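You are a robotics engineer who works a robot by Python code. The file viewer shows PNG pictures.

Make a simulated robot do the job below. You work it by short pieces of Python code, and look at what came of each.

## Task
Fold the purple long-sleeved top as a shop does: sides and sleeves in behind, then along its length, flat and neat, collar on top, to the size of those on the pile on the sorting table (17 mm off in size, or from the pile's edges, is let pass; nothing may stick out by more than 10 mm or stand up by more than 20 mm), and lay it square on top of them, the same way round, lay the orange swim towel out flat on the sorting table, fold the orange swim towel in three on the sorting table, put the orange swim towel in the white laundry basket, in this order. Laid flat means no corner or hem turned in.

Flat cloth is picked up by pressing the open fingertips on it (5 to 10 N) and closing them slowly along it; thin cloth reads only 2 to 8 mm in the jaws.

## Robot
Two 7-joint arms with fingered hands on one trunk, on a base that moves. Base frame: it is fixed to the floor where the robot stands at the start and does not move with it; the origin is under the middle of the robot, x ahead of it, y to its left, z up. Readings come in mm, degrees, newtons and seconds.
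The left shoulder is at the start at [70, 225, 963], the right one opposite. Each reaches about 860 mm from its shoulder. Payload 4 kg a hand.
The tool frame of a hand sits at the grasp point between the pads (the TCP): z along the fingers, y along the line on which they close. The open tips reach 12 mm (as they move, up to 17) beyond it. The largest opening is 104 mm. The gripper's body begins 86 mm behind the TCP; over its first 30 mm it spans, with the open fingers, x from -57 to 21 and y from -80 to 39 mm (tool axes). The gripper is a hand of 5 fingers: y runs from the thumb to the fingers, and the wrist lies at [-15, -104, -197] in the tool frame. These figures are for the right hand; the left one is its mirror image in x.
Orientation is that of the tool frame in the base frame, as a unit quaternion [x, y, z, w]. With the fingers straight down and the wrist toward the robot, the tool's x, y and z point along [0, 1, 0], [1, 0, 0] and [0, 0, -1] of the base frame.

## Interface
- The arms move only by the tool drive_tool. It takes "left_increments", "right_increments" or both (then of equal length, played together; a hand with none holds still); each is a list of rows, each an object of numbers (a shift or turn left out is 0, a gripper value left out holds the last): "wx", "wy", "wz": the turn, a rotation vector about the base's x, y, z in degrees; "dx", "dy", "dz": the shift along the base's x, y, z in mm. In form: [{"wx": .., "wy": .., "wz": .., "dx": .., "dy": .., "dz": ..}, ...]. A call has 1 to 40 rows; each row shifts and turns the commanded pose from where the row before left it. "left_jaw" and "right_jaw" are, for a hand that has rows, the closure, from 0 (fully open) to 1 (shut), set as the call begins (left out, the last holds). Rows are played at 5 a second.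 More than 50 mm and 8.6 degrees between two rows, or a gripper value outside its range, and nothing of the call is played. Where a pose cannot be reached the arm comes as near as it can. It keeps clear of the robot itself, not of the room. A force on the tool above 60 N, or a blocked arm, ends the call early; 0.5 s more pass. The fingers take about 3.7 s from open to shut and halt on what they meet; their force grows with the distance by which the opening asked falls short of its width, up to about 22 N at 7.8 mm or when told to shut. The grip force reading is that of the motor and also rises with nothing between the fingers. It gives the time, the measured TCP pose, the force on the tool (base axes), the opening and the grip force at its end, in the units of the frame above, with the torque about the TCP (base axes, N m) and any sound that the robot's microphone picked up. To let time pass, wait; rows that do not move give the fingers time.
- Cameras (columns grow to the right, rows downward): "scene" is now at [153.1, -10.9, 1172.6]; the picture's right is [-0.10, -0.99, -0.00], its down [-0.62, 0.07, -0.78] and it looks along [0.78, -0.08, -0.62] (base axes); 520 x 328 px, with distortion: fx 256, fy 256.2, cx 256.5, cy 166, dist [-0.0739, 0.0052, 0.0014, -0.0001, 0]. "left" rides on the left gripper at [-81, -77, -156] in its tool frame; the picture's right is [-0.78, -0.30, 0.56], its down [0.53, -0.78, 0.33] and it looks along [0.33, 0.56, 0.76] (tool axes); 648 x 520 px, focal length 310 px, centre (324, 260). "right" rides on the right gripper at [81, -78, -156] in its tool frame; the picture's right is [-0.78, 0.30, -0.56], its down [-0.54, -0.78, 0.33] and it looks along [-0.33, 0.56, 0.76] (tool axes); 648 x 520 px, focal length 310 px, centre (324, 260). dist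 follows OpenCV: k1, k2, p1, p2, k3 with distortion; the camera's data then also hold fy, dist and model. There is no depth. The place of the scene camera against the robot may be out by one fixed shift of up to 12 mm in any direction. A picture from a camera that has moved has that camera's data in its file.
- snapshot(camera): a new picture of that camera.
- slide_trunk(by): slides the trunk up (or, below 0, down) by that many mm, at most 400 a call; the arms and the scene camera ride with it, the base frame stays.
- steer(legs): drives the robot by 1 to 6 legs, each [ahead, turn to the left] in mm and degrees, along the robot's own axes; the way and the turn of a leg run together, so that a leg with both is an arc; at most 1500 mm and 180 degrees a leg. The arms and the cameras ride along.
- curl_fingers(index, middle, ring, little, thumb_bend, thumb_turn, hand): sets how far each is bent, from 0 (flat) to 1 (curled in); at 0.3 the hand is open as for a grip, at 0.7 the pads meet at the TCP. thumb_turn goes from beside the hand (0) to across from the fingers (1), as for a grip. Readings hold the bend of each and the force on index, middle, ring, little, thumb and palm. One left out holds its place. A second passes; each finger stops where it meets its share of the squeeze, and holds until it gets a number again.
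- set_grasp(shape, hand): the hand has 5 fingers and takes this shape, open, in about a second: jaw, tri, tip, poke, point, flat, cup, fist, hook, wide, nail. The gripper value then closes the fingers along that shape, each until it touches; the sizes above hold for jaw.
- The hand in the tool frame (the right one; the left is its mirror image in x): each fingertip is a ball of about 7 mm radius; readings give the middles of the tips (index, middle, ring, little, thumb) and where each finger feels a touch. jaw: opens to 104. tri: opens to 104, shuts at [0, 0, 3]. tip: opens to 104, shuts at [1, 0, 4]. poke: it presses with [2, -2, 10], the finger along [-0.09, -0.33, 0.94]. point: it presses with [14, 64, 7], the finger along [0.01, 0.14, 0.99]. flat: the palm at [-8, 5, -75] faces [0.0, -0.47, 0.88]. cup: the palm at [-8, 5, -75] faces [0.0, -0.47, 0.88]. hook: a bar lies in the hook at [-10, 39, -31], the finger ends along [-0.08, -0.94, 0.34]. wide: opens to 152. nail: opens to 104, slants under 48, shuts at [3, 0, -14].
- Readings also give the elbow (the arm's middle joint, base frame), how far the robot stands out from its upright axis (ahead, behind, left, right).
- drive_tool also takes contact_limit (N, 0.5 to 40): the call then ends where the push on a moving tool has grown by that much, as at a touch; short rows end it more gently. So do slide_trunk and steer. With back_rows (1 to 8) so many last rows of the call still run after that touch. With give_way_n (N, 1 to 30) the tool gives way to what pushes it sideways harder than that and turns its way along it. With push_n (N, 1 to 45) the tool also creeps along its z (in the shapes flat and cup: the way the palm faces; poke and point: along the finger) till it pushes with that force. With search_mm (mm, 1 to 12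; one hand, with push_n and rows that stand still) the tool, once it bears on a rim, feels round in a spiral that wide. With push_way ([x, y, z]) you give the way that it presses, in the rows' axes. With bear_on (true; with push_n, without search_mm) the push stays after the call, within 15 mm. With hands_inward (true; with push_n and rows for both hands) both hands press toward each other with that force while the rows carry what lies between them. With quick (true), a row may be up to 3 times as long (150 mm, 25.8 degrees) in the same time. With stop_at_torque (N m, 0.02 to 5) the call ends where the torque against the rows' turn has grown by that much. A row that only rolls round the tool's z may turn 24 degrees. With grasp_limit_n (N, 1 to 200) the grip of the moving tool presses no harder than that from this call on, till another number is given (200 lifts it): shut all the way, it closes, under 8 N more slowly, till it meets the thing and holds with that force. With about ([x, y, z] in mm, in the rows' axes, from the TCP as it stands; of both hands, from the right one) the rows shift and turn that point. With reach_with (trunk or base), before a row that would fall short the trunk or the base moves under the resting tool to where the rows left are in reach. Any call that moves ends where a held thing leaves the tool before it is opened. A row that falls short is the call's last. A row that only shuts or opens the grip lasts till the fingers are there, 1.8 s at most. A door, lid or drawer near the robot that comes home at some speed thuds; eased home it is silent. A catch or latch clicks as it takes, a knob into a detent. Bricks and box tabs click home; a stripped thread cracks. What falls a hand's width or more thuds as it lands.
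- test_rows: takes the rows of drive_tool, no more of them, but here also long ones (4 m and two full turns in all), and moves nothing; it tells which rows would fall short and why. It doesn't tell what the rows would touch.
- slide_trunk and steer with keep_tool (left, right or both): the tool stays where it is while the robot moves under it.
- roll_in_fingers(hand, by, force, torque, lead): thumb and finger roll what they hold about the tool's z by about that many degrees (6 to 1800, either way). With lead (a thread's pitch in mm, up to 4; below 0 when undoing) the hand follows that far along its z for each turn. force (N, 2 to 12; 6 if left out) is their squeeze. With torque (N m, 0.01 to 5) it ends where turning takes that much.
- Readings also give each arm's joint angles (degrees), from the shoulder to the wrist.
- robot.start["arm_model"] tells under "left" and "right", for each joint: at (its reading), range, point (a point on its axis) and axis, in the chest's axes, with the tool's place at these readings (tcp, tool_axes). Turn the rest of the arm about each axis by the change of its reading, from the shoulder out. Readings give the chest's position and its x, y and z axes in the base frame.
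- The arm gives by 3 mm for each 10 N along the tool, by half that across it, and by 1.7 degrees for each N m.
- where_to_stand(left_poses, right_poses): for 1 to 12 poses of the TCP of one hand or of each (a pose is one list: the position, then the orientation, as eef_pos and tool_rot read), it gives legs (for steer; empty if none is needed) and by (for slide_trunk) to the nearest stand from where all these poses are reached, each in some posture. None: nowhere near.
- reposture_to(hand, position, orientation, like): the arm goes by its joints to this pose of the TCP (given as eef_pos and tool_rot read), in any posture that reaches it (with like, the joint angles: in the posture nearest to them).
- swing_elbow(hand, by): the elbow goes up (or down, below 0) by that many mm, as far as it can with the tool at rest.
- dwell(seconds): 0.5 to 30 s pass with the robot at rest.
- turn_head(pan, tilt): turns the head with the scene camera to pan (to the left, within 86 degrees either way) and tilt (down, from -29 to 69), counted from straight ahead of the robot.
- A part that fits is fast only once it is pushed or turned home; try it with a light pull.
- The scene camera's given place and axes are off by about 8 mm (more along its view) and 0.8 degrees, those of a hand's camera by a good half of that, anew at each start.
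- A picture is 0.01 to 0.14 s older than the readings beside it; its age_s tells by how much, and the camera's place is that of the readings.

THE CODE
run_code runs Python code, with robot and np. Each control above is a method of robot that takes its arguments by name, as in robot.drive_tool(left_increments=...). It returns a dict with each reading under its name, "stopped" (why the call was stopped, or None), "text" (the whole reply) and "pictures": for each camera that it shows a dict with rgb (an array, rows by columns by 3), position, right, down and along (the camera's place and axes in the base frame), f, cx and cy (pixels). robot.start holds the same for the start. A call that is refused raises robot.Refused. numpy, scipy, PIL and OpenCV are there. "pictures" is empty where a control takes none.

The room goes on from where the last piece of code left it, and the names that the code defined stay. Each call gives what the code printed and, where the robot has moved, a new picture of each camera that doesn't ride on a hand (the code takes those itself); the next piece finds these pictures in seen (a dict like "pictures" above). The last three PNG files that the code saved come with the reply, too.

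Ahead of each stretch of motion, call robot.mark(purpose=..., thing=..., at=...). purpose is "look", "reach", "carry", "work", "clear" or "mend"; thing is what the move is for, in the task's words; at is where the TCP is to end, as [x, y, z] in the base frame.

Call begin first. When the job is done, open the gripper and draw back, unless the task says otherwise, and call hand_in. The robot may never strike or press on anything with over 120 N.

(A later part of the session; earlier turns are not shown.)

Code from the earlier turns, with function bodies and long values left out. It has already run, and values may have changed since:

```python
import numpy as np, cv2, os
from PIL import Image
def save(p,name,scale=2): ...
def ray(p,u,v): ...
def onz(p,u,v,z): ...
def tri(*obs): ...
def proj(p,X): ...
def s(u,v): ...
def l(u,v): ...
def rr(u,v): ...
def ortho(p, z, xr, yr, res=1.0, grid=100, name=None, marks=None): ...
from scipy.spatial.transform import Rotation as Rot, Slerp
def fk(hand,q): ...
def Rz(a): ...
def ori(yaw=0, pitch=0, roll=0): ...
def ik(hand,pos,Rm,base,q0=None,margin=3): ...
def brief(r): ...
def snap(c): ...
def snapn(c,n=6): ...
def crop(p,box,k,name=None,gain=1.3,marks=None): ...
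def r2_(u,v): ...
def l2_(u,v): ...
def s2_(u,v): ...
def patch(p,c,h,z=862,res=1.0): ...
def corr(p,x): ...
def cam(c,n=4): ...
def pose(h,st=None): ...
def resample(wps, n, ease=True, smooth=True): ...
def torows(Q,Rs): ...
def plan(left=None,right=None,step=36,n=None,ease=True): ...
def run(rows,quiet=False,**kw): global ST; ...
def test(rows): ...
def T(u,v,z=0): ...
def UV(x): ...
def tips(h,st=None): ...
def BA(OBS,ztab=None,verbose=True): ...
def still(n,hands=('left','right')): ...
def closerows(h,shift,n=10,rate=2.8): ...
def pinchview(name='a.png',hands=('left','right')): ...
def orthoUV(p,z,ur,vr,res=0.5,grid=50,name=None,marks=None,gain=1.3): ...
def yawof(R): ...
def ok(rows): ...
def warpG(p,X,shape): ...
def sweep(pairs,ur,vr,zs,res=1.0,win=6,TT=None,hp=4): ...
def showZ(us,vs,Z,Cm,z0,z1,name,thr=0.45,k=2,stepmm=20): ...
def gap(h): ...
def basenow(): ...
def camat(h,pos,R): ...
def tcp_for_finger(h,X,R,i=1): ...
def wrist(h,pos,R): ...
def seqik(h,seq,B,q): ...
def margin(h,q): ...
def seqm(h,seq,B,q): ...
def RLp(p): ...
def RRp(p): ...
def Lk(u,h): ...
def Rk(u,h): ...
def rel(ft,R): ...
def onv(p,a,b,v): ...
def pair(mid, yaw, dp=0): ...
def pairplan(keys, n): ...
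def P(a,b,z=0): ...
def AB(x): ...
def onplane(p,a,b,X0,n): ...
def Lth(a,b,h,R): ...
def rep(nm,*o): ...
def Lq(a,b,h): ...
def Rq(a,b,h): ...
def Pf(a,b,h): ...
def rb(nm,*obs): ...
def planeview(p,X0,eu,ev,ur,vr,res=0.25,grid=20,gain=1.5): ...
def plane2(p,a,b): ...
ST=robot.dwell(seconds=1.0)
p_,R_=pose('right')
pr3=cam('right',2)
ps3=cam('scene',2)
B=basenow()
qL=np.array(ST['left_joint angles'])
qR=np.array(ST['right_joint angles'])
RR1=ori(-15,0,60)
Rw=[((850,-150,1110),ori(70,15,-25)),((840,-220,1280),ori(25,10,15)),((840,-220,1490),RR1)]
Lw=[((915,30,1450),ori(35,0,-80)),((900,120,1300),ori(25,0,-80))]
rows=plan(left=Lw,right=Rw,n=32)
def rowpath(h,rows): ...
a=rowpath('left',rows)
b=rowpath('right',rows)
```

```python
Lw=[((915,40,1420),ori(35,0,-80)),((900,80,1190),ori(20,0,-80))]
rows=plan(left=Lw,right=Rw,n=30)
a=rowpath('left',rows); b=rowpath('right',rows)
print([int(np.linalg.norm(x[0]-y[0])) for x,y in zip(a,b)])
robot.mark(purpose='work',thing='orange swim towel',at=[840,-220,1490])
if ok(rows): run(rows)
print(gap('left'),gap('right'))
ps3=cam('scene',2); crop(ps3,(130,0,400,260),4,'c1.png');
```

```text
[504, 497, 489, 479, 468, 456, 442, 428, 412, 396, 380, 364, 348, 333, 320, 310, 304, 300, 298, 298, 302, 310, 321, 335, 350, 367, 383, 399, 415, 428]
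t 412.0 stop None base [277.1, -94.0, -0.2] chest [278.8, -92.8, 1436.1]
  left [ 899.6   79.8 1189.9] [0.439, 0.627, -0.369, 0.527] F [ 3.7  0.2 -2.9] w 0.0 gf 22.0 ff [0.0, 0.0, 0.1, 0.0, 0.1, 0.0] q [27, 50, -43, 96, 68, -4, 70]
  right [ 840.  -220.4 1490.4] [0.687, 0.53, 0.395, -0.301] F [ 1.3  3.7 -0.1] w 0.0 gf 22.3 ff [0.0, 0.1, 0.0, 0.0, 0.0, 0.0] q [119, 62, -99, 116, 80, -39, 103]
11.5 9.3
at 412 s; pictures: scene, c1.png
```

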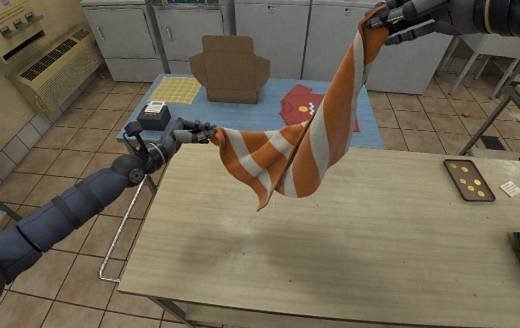

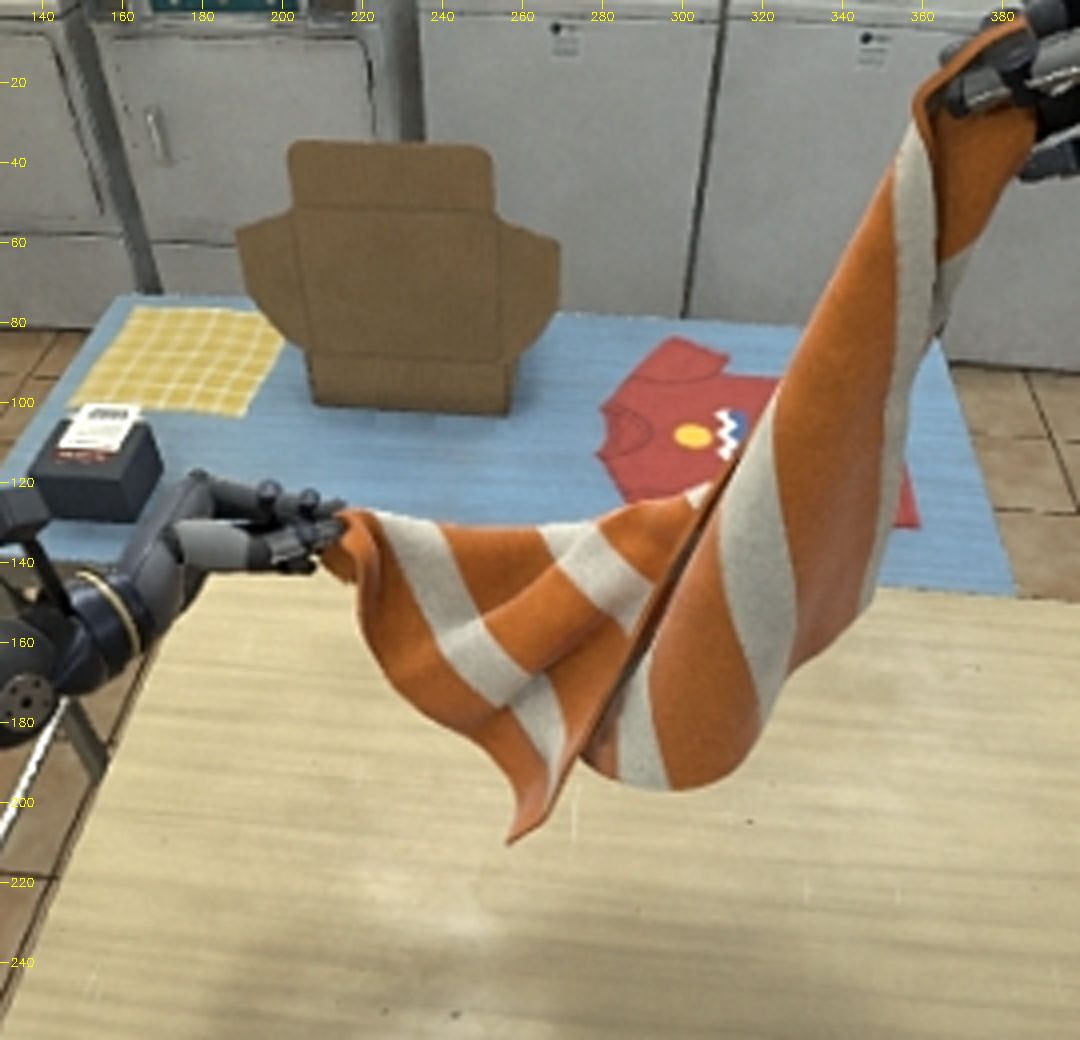

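```python
pr3=cam('right',2); pl3=cam('left',2)
print(ST['right_fingertips'])
crop(pr3,(200,200,520,520),3,'c0.png',gain=1.5); save(pl3,'l.png',2)
```

```text
[[7.1, 0.5, 3.6], [-10.8, 1.5, 4.9], [-28.1, 0.8, 0.5], [-43.4, 2.3, -11.8], [-3.1, -7.8, 3.4]]
at 415 s; pictures: c0.png, l.png
```

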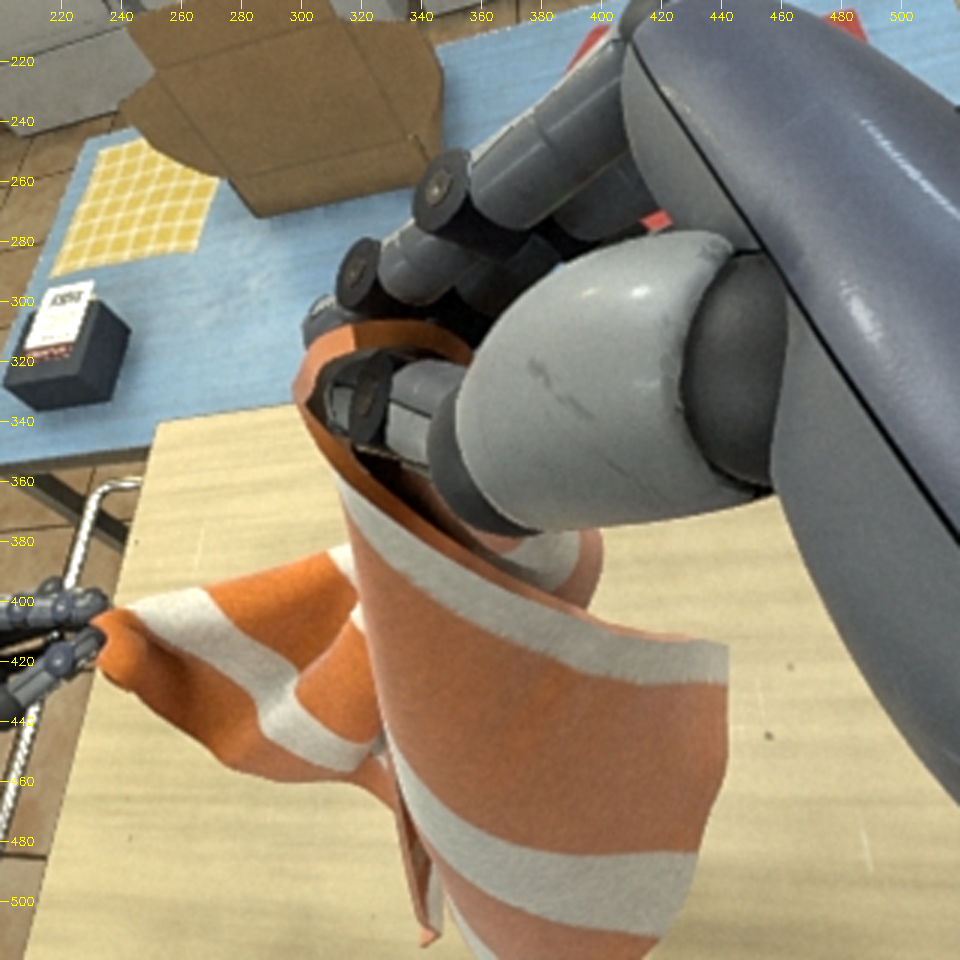

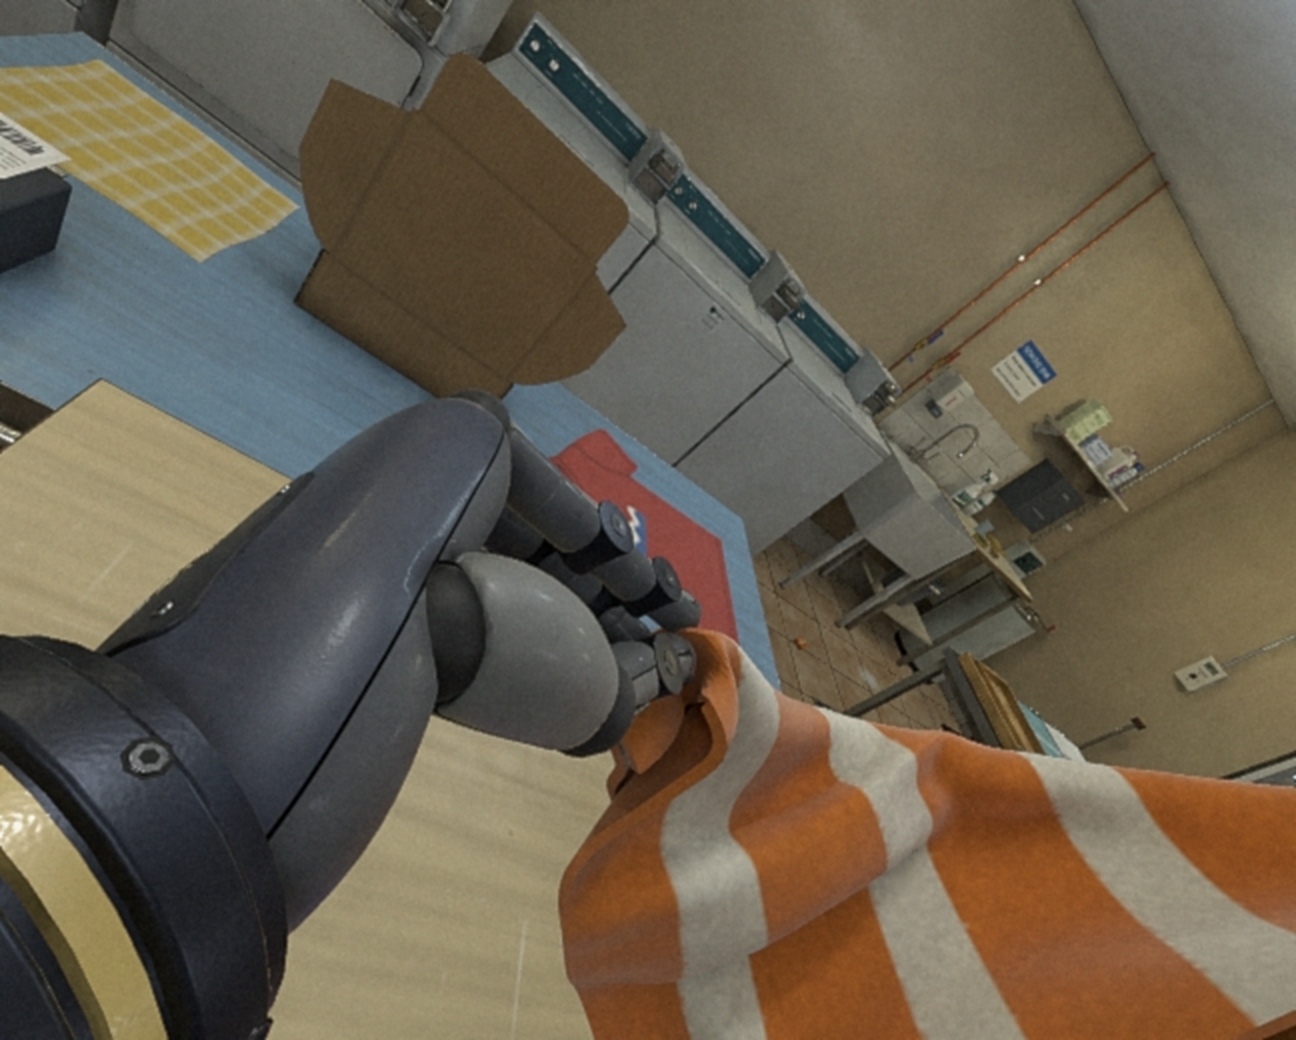

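```python
robot.mark(purpose='clear',thing='orange swim towel',at=[870,90,1190])
r=run({'left_increments':[dict(dx=0)]*3+[dict(dx=-10,dy=3)]*3},left_jaw=0.4)
ST=robot.dwell(seconds=1.5)
pr3=cam('right',2); pl3=cam('left',2); ps3=cam('scene',2); print(gap('right'))
crop(pr3,(200,200,520,520),3,'c0.png',gain=1.5); save(pl3,'l.png',2); crop(ps3,(200,0,440,280),4,'c1.png');
```

```text
t 417.8 stop None base [277.1, -94.0, -0.2] chest [278.7, -92.8, 1436.1]
  left [ 868.7   88.8 1190.7] [0.44, 0.628, -0.367, 0.527] F [ 2.9  0.8 -3.6] w 64.4 gf 0.0 ff [0.0, 0.0, 0.1, 0.0, 0.0, 0.0] q [18, 52, -36, 102, 65, -5, 71]
  right [ 840.  -220.3 1490.2] [0.687, 0.53, 0.395, -0.301] F [0.5 3.2 0.4] w 0.0 gf 22.2 ff [0.0, 0.0, 0.1, 0.0, 0.1, 0.0] q [119, 62, -99, 116, 80, -39, 103]
9.3
at 419 s; pictures: scene, c0.png, l.png, c1.png
```

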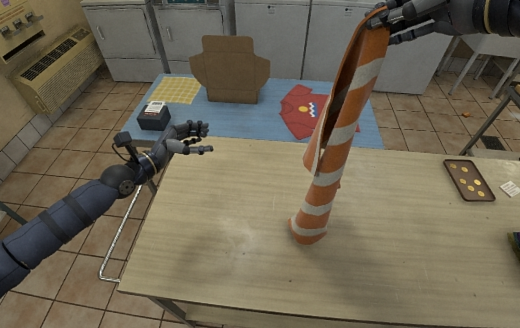

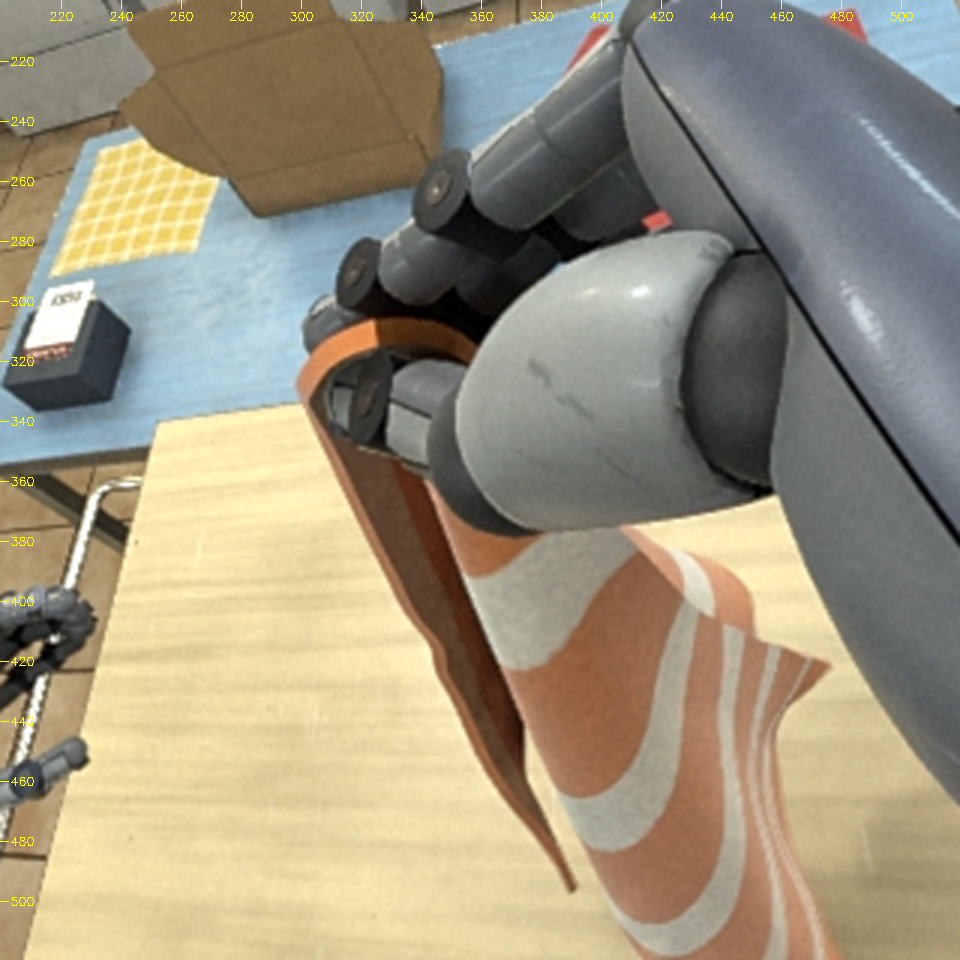

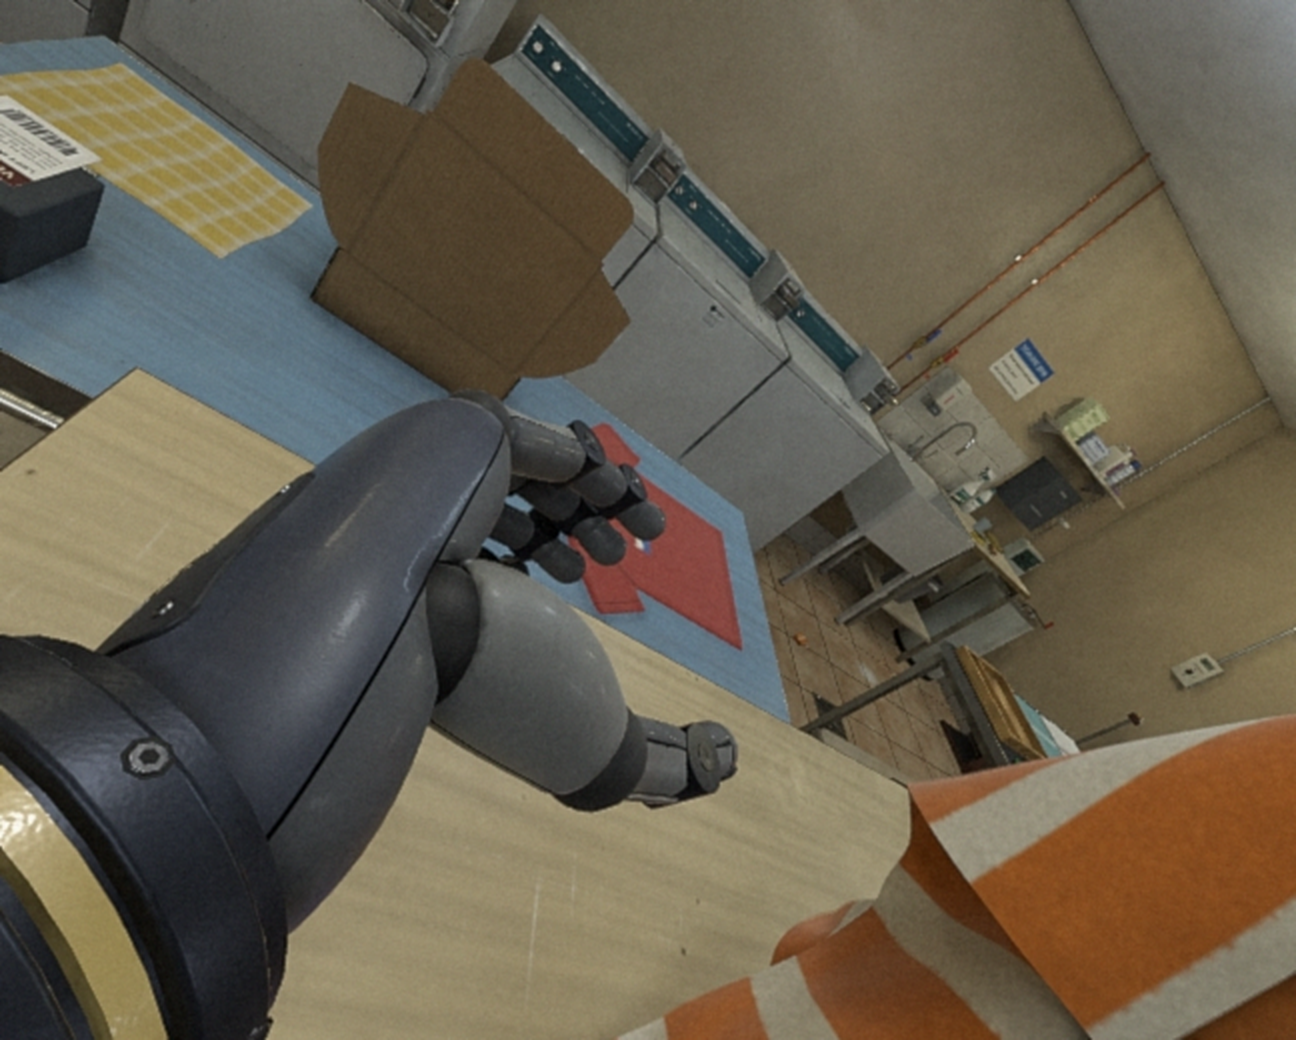

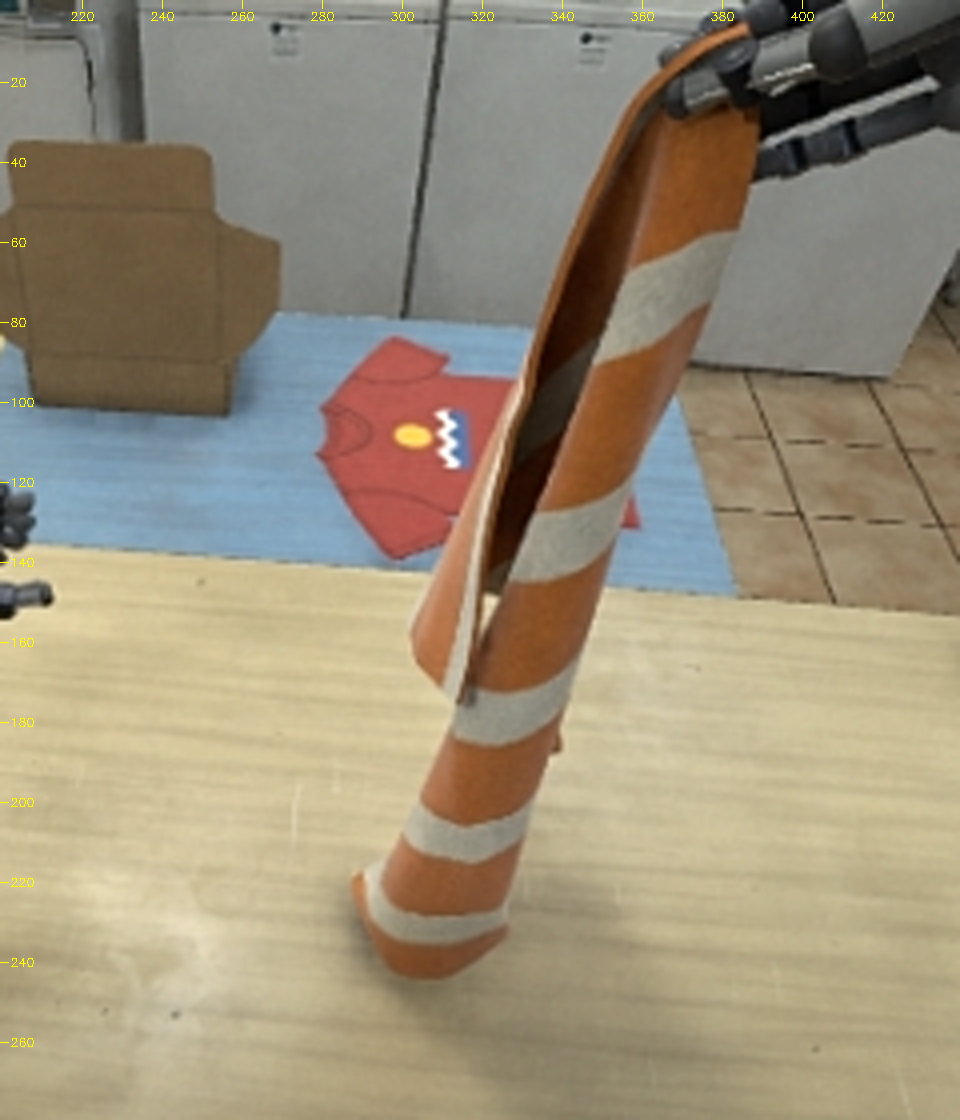

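```python
pr3=cam('right',2); pl3=cam('left',2); ps3=cam('scene',2)
a=crop(ps3,(290,90,360,200),7,gain=1.4); b=crop(pr3,(320,366,430,520),5,gain=1.5); c=crop(pl3,(420,366,648,520),5,gain=1.5)
Image.fromarray(np.hstack([a,b])).save('c0.png'); Image.fromarray(c).save('c1.png')
C=rb('C',(ps3,316,175),(pr3,390.5,496)); rb('kink',(ps3,330,95),(pr3,345,417)); rb('ear',(ps3,302.5,158),(pl3,455,392))
```

```text
C [ 784. -180. 1175.] [0.5, 1.0]
kink [ 825. -182. 1358.] [2.5, 5.4]
ear [ 896. -159. 1131.] [6.5, 15.9]
at 423 s; pictures: c0.png, c1.png
```

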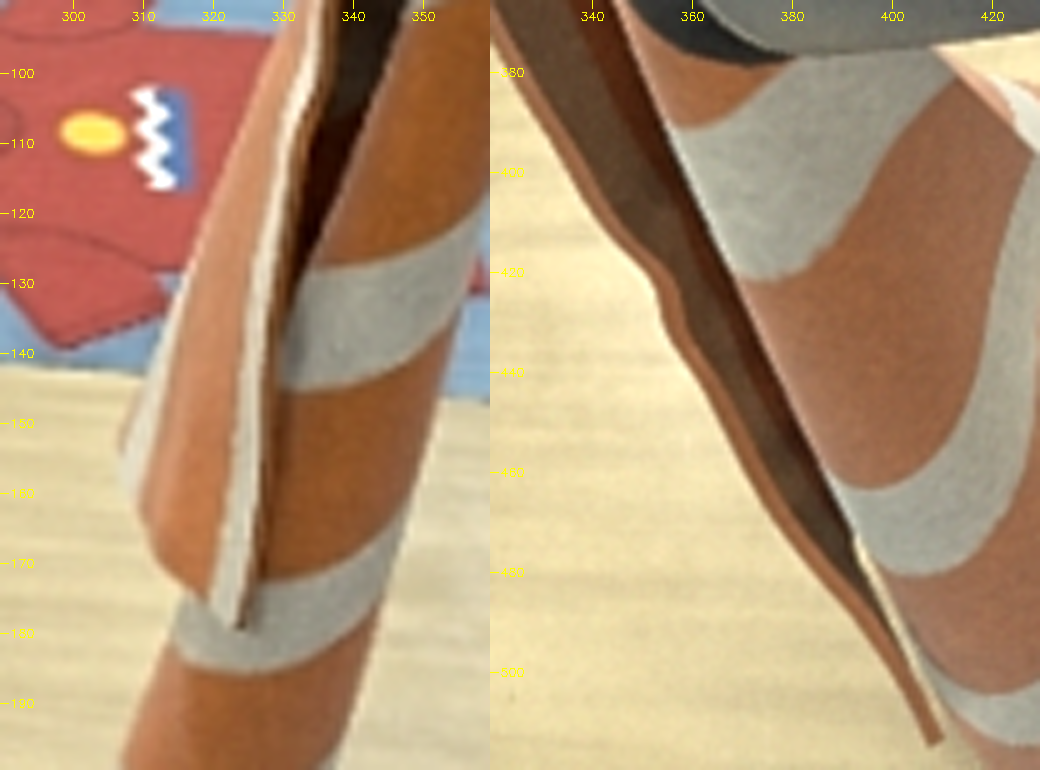

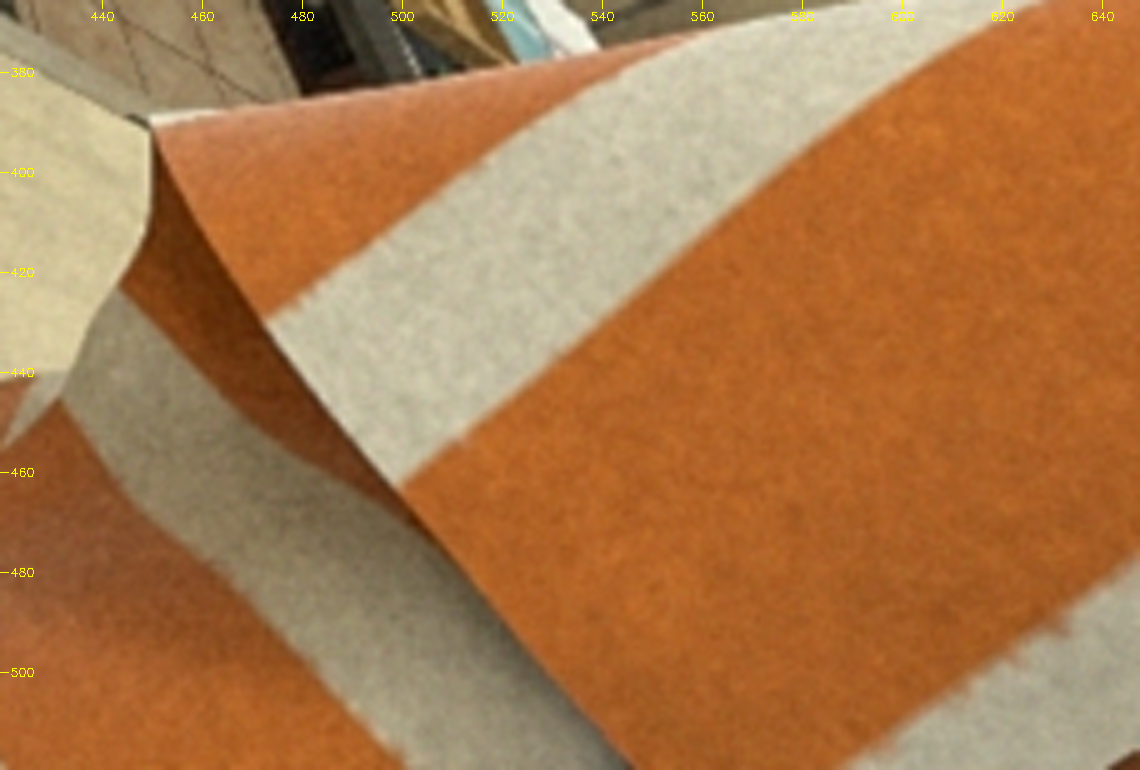

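```python
B=basenow(); qL=np.array(ST['left_joint angles']); qR=np.array(ST['right_joint angles'])
RR2=ori(-50,0,60); RC=ori(50,0,-90)
Rw=[((890,-90,1495),RR2)]
Lw=[((810,85,1195),ori(35,0,-85)),((775,35,1200),RC)]
print(seqm('left',[(i,p_,R_) for i,(p_,R_) in enumerate(Lw+[((870,-45,1195),RC)])],B,qL)); print(seqm('right',[(i,p_,R_) for i,(p_,R_) in enumerate(Rw)],B,qR))
rows=plan(left=Lw,right=Rw,n=12)
robot.mark(purpose='reach',thing='orange swim towel',at=[775,35,1200])
if ok(rows): run(rows,left_jaw=0.5)
ST=robot.dwell(seconds=1.0)
pr3=cam('right',1); pl3=cam('left',1); ps3=cam('scene',1); print(gap('right'))
crop(pr3,(200,200,520,520),3,'c0.png',gain=1.5); save(pl3,'l.png',2); crop(ps3,(150,0,390,280),4,'c1.png');
```

```text
[(0, 0, 25, 119, 74), (1, 0, 12, 125, 65), (2, 0, 3, 106, 83)]
[(0, 0, 10, 106, 162)]
t 425.5 stop None base [277.1, -94.0, -0.2] chest [278.9, -93.1, 1436.3]
  left [ 774.4   34.9 1200.2] [0.242, 0.664, -0.244, 0.664] F [ 5.4  0.5 -3.3] w 51.6 gf 0.0 ff [0.0, 0.0, 0.0, 0.1, 0.0, 0.0] q [-21, -9, -5, 126, 5, -16, 75]
  right [ 889.5  -90.1 1495. ] [0.814, 0.297, 0.469, -0.171] F [1.3 2.1 0.8] w 0.0 gf 21.9 ff [0.0, 0.0, 0.1, 0.0, 0.1, 0.0] q [121, 22, -99, 106, 52, -80, 161]
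10.6
at 427 s; pictures: scene, c0.png, l.png, c1.png
```

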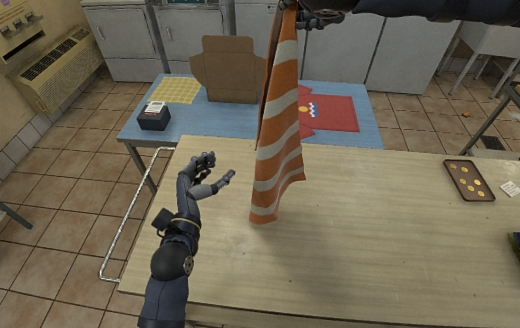

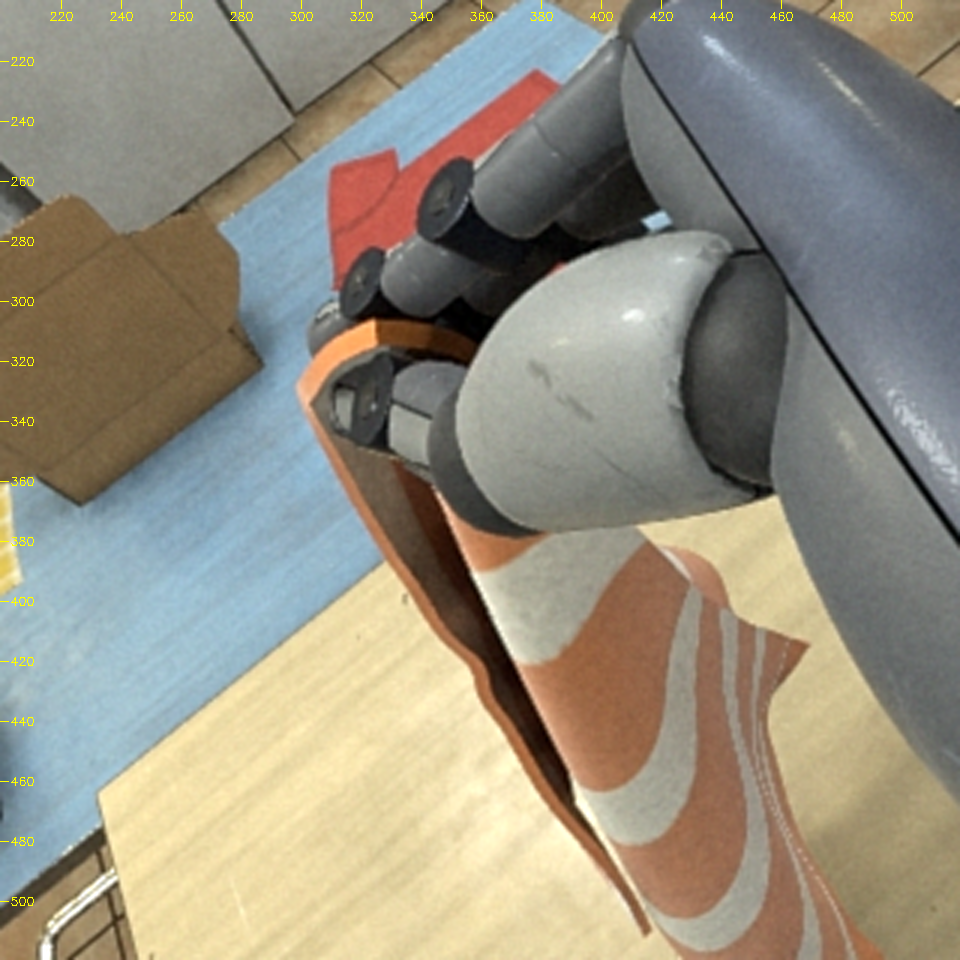

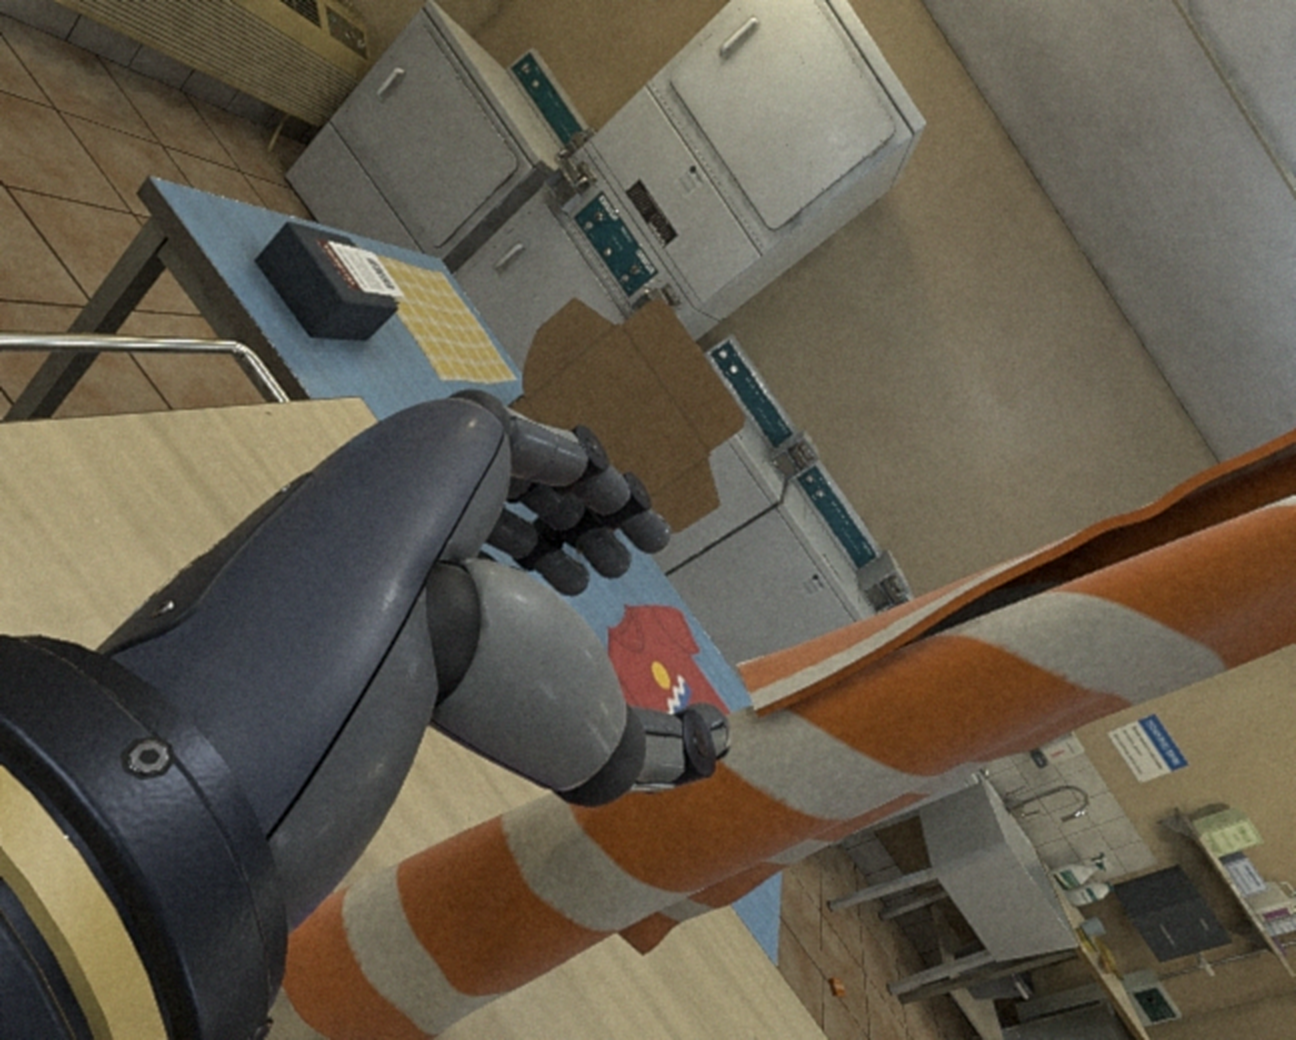

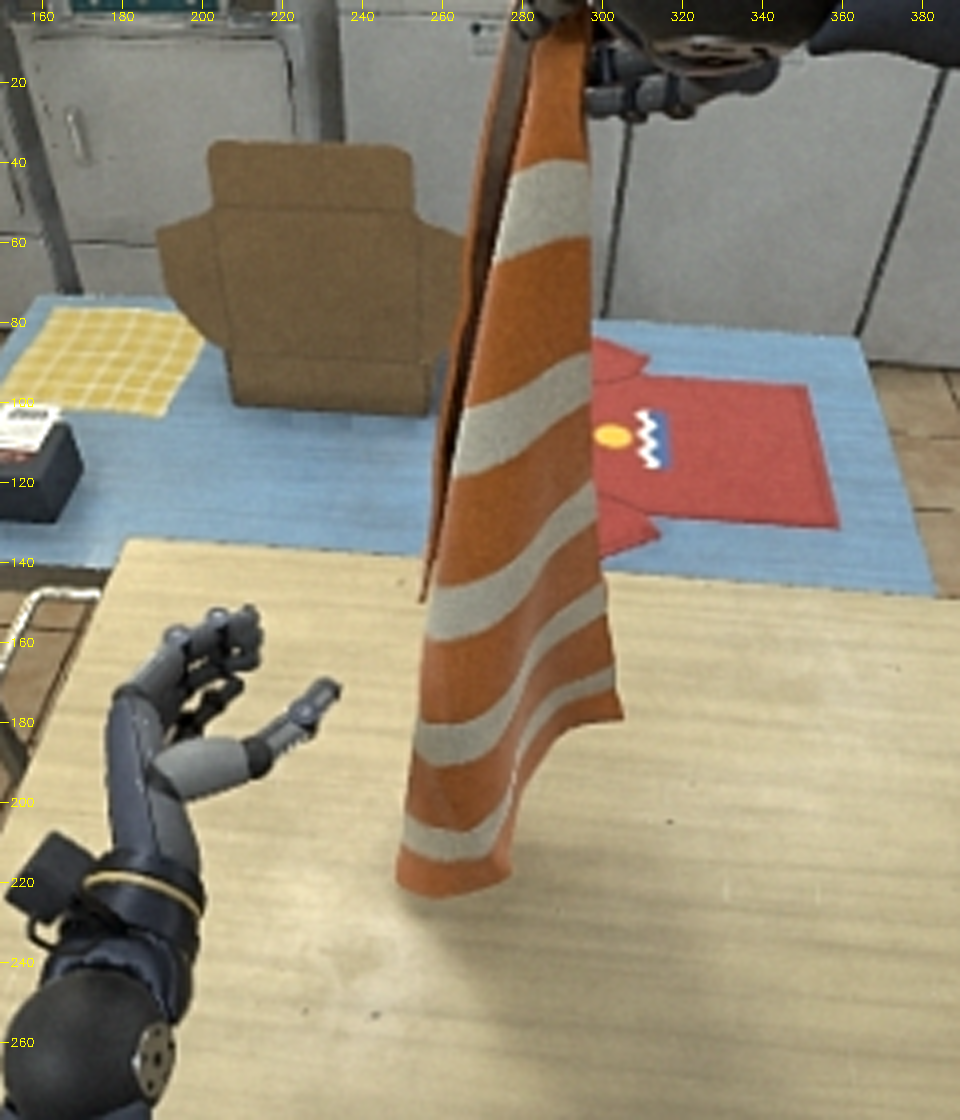

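```python
pr3=cam('right',1); pl3=cam('left',1); ps3=cam('scene',1)
a=crop(ps3,(235,110,295,180),9,gain=1.4); b=crop(pr3,(380,450,450,520),9,gain=1.5); c=crop(pl3,(340,280,480,400),8,gain=1.7)
Image.fromarray(np.hstack([a,b])).save('c0.png'); Image.fromarray(c).save('c1.png')
```

```text
at 428 s; pictures: c0.png, c1.png
```

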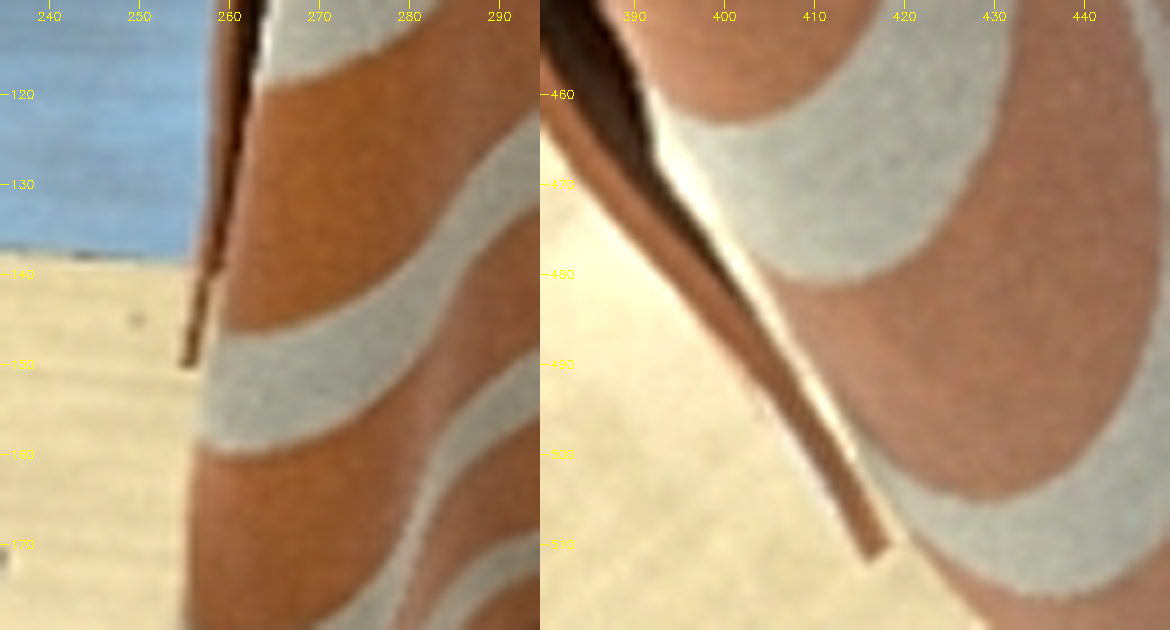

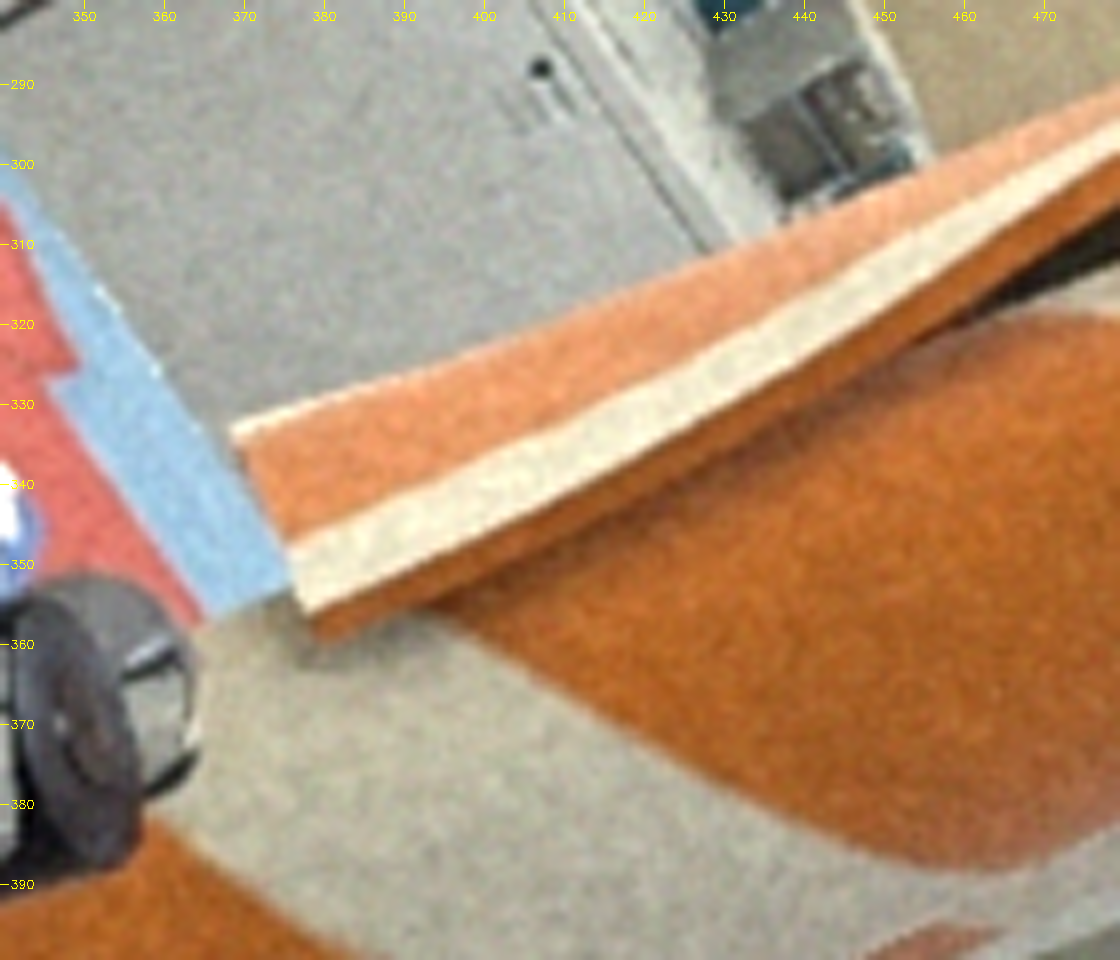

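```python
C=rb('C',(ps3,255.3,150.3),(pr3,417,511),(pl3,378.5,358))
rb('C LR',(pr3,417,511),(pl3,378.5,358)); rb('C LS',(ps3,255.3,150.3),(pl3,378.5,358))
# long hem: points on left-camera rays at known distance along the cloth from C
for (u,v),dist in [((375.5,348),18),((370,335),88)]:
    o,d=ray(pl3,u,v); ts=np.linspace(150,500,3000); Pn=o+ts[:,None]*d; e=np.abs(np.linalg.norm(Pn-C,axis=1)-dist); far=ts>(C-o)@d; i=np.argmin(np.where(far,e,1e9)); print(dist,np.round(Pn[i]),np.round(proj(ps3,Pn[i:i+1])[0]),np.round(proj(pr3,Pn[i:i+1])[0]))
rb('tube white top, left side',(ps3,259,146),(pr3,416,498)); rb('tube near',(ps3,262,146.5),(pr3,428,505.5),(pl3,425,378))
rb('kink',(ps3,264,82),(pr3,360,421),(pl3,582,256))
# view from above around C
print(np.round(pr3['position']))
ortho(pr3,1180,(800,1000),(-170,30),res=0.25,grid=20,name='o.png',marks=[C]);
```

```text
C [ 840.  -37. 1183.] [0.6, 0.8, 0.7]
C LR [ 840.  -38. 1182.] [0.2, 0.2]
C LS [ 839.  -37. 1183.] [0.4, 1.2]
18 [ 857.  -36. 1178.] [[256. 147.]] [[406. 497.]]
88 [ 923.  -49. 1156.] [[263. 135.]] [[384. 443.]]
tube white top, left side [ 848.  -45. 1191.] [0.4, 0.8]
tube near [ 828.  -57. 1211.] [1.5, 5.4, 9.5]
kink [ 881.  -56. 1354.] [3.9, 8.1, 6.8]
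[ 770.  -89. 1640.]
at 428 s; pictures: o.png
```

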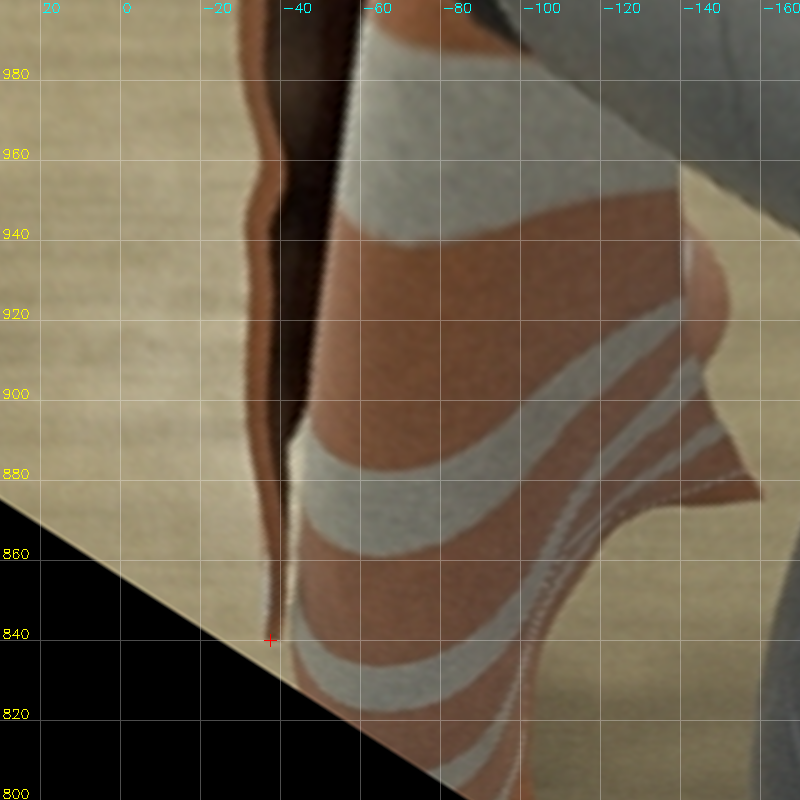

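```python
B=basenow(); qL=np.array(ST['left_joint angles']); qR=np.array(ST['right_joint angles'])
RC=ori(65,0,-90)
Rw=[((875,-40,1487),ori(-42,0,66))]
Lw=[((765,55,1200),RC)]
print(seqm('left',[(i,p_,R_) for i,(p_,R_) in enumerate(Lw+[((850,25,1195),RC)])],B,qL)); print(seqm('right',[(i,p_,R_) for i,(p_,R_) in enumerate(Rw)],B,qR))
rows=plan(left=Lw,right=Rw,n=7)
print(ok(plan(left=Lw+[((850,25,1195),RC)],n=12)))
robot.mark(purpose='reach',thing='orange swim towel',at=[765,55,1200])
if ok(rows): run(rows,left_jaw=0.6)
ST=robot.dwell(seconds=1.0)
pr3=cam('right',1); pl3=cam('left',1); ps3=cam('scene',1); print(gap('right'))
crop(pr3,(280,280,520,520),4,'c0.png',gain=1.5); crop(pl3,(280,200,648,500),3,'l.png',gain=1.5); crop(ps3,(150,0,330,250),4,'c1.png');
```

```text
[(0, 0, 3, 125, 119), (1, 0, 3, 110, 130)]
[(0, 0, 5, 109, 167)]
True
t 431.3 stop None base [277.2, -94.0, -0.2] chest [279.0, -92.9, 1436.4]
  left [ 765.5   55.3 1199.8] [0.153, 0.69, -0.151, 0.691] F [ 4.4 -0.5 -2.1] w 39.2 gf 0.1 ff [0.1, 0.0, 0.0, 0.0, 0.0, 0.1] q [-16, 13, -27, 125, -70, -45, 157]
  right [ 875.2  -40.7 1486.9] [0.767, 0.338, 0.499, -0.222] F [2.2 2.3 1.4] w 0.0 gf 22.4 ff [0.0, 0.1, 0.0, 0.0, 0.0, 0.0] q [109, 21, -89, 109, 39, -81, 161]
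10.6
at 432 s; pictures: scene, c0.png, l.png, c1.png
```

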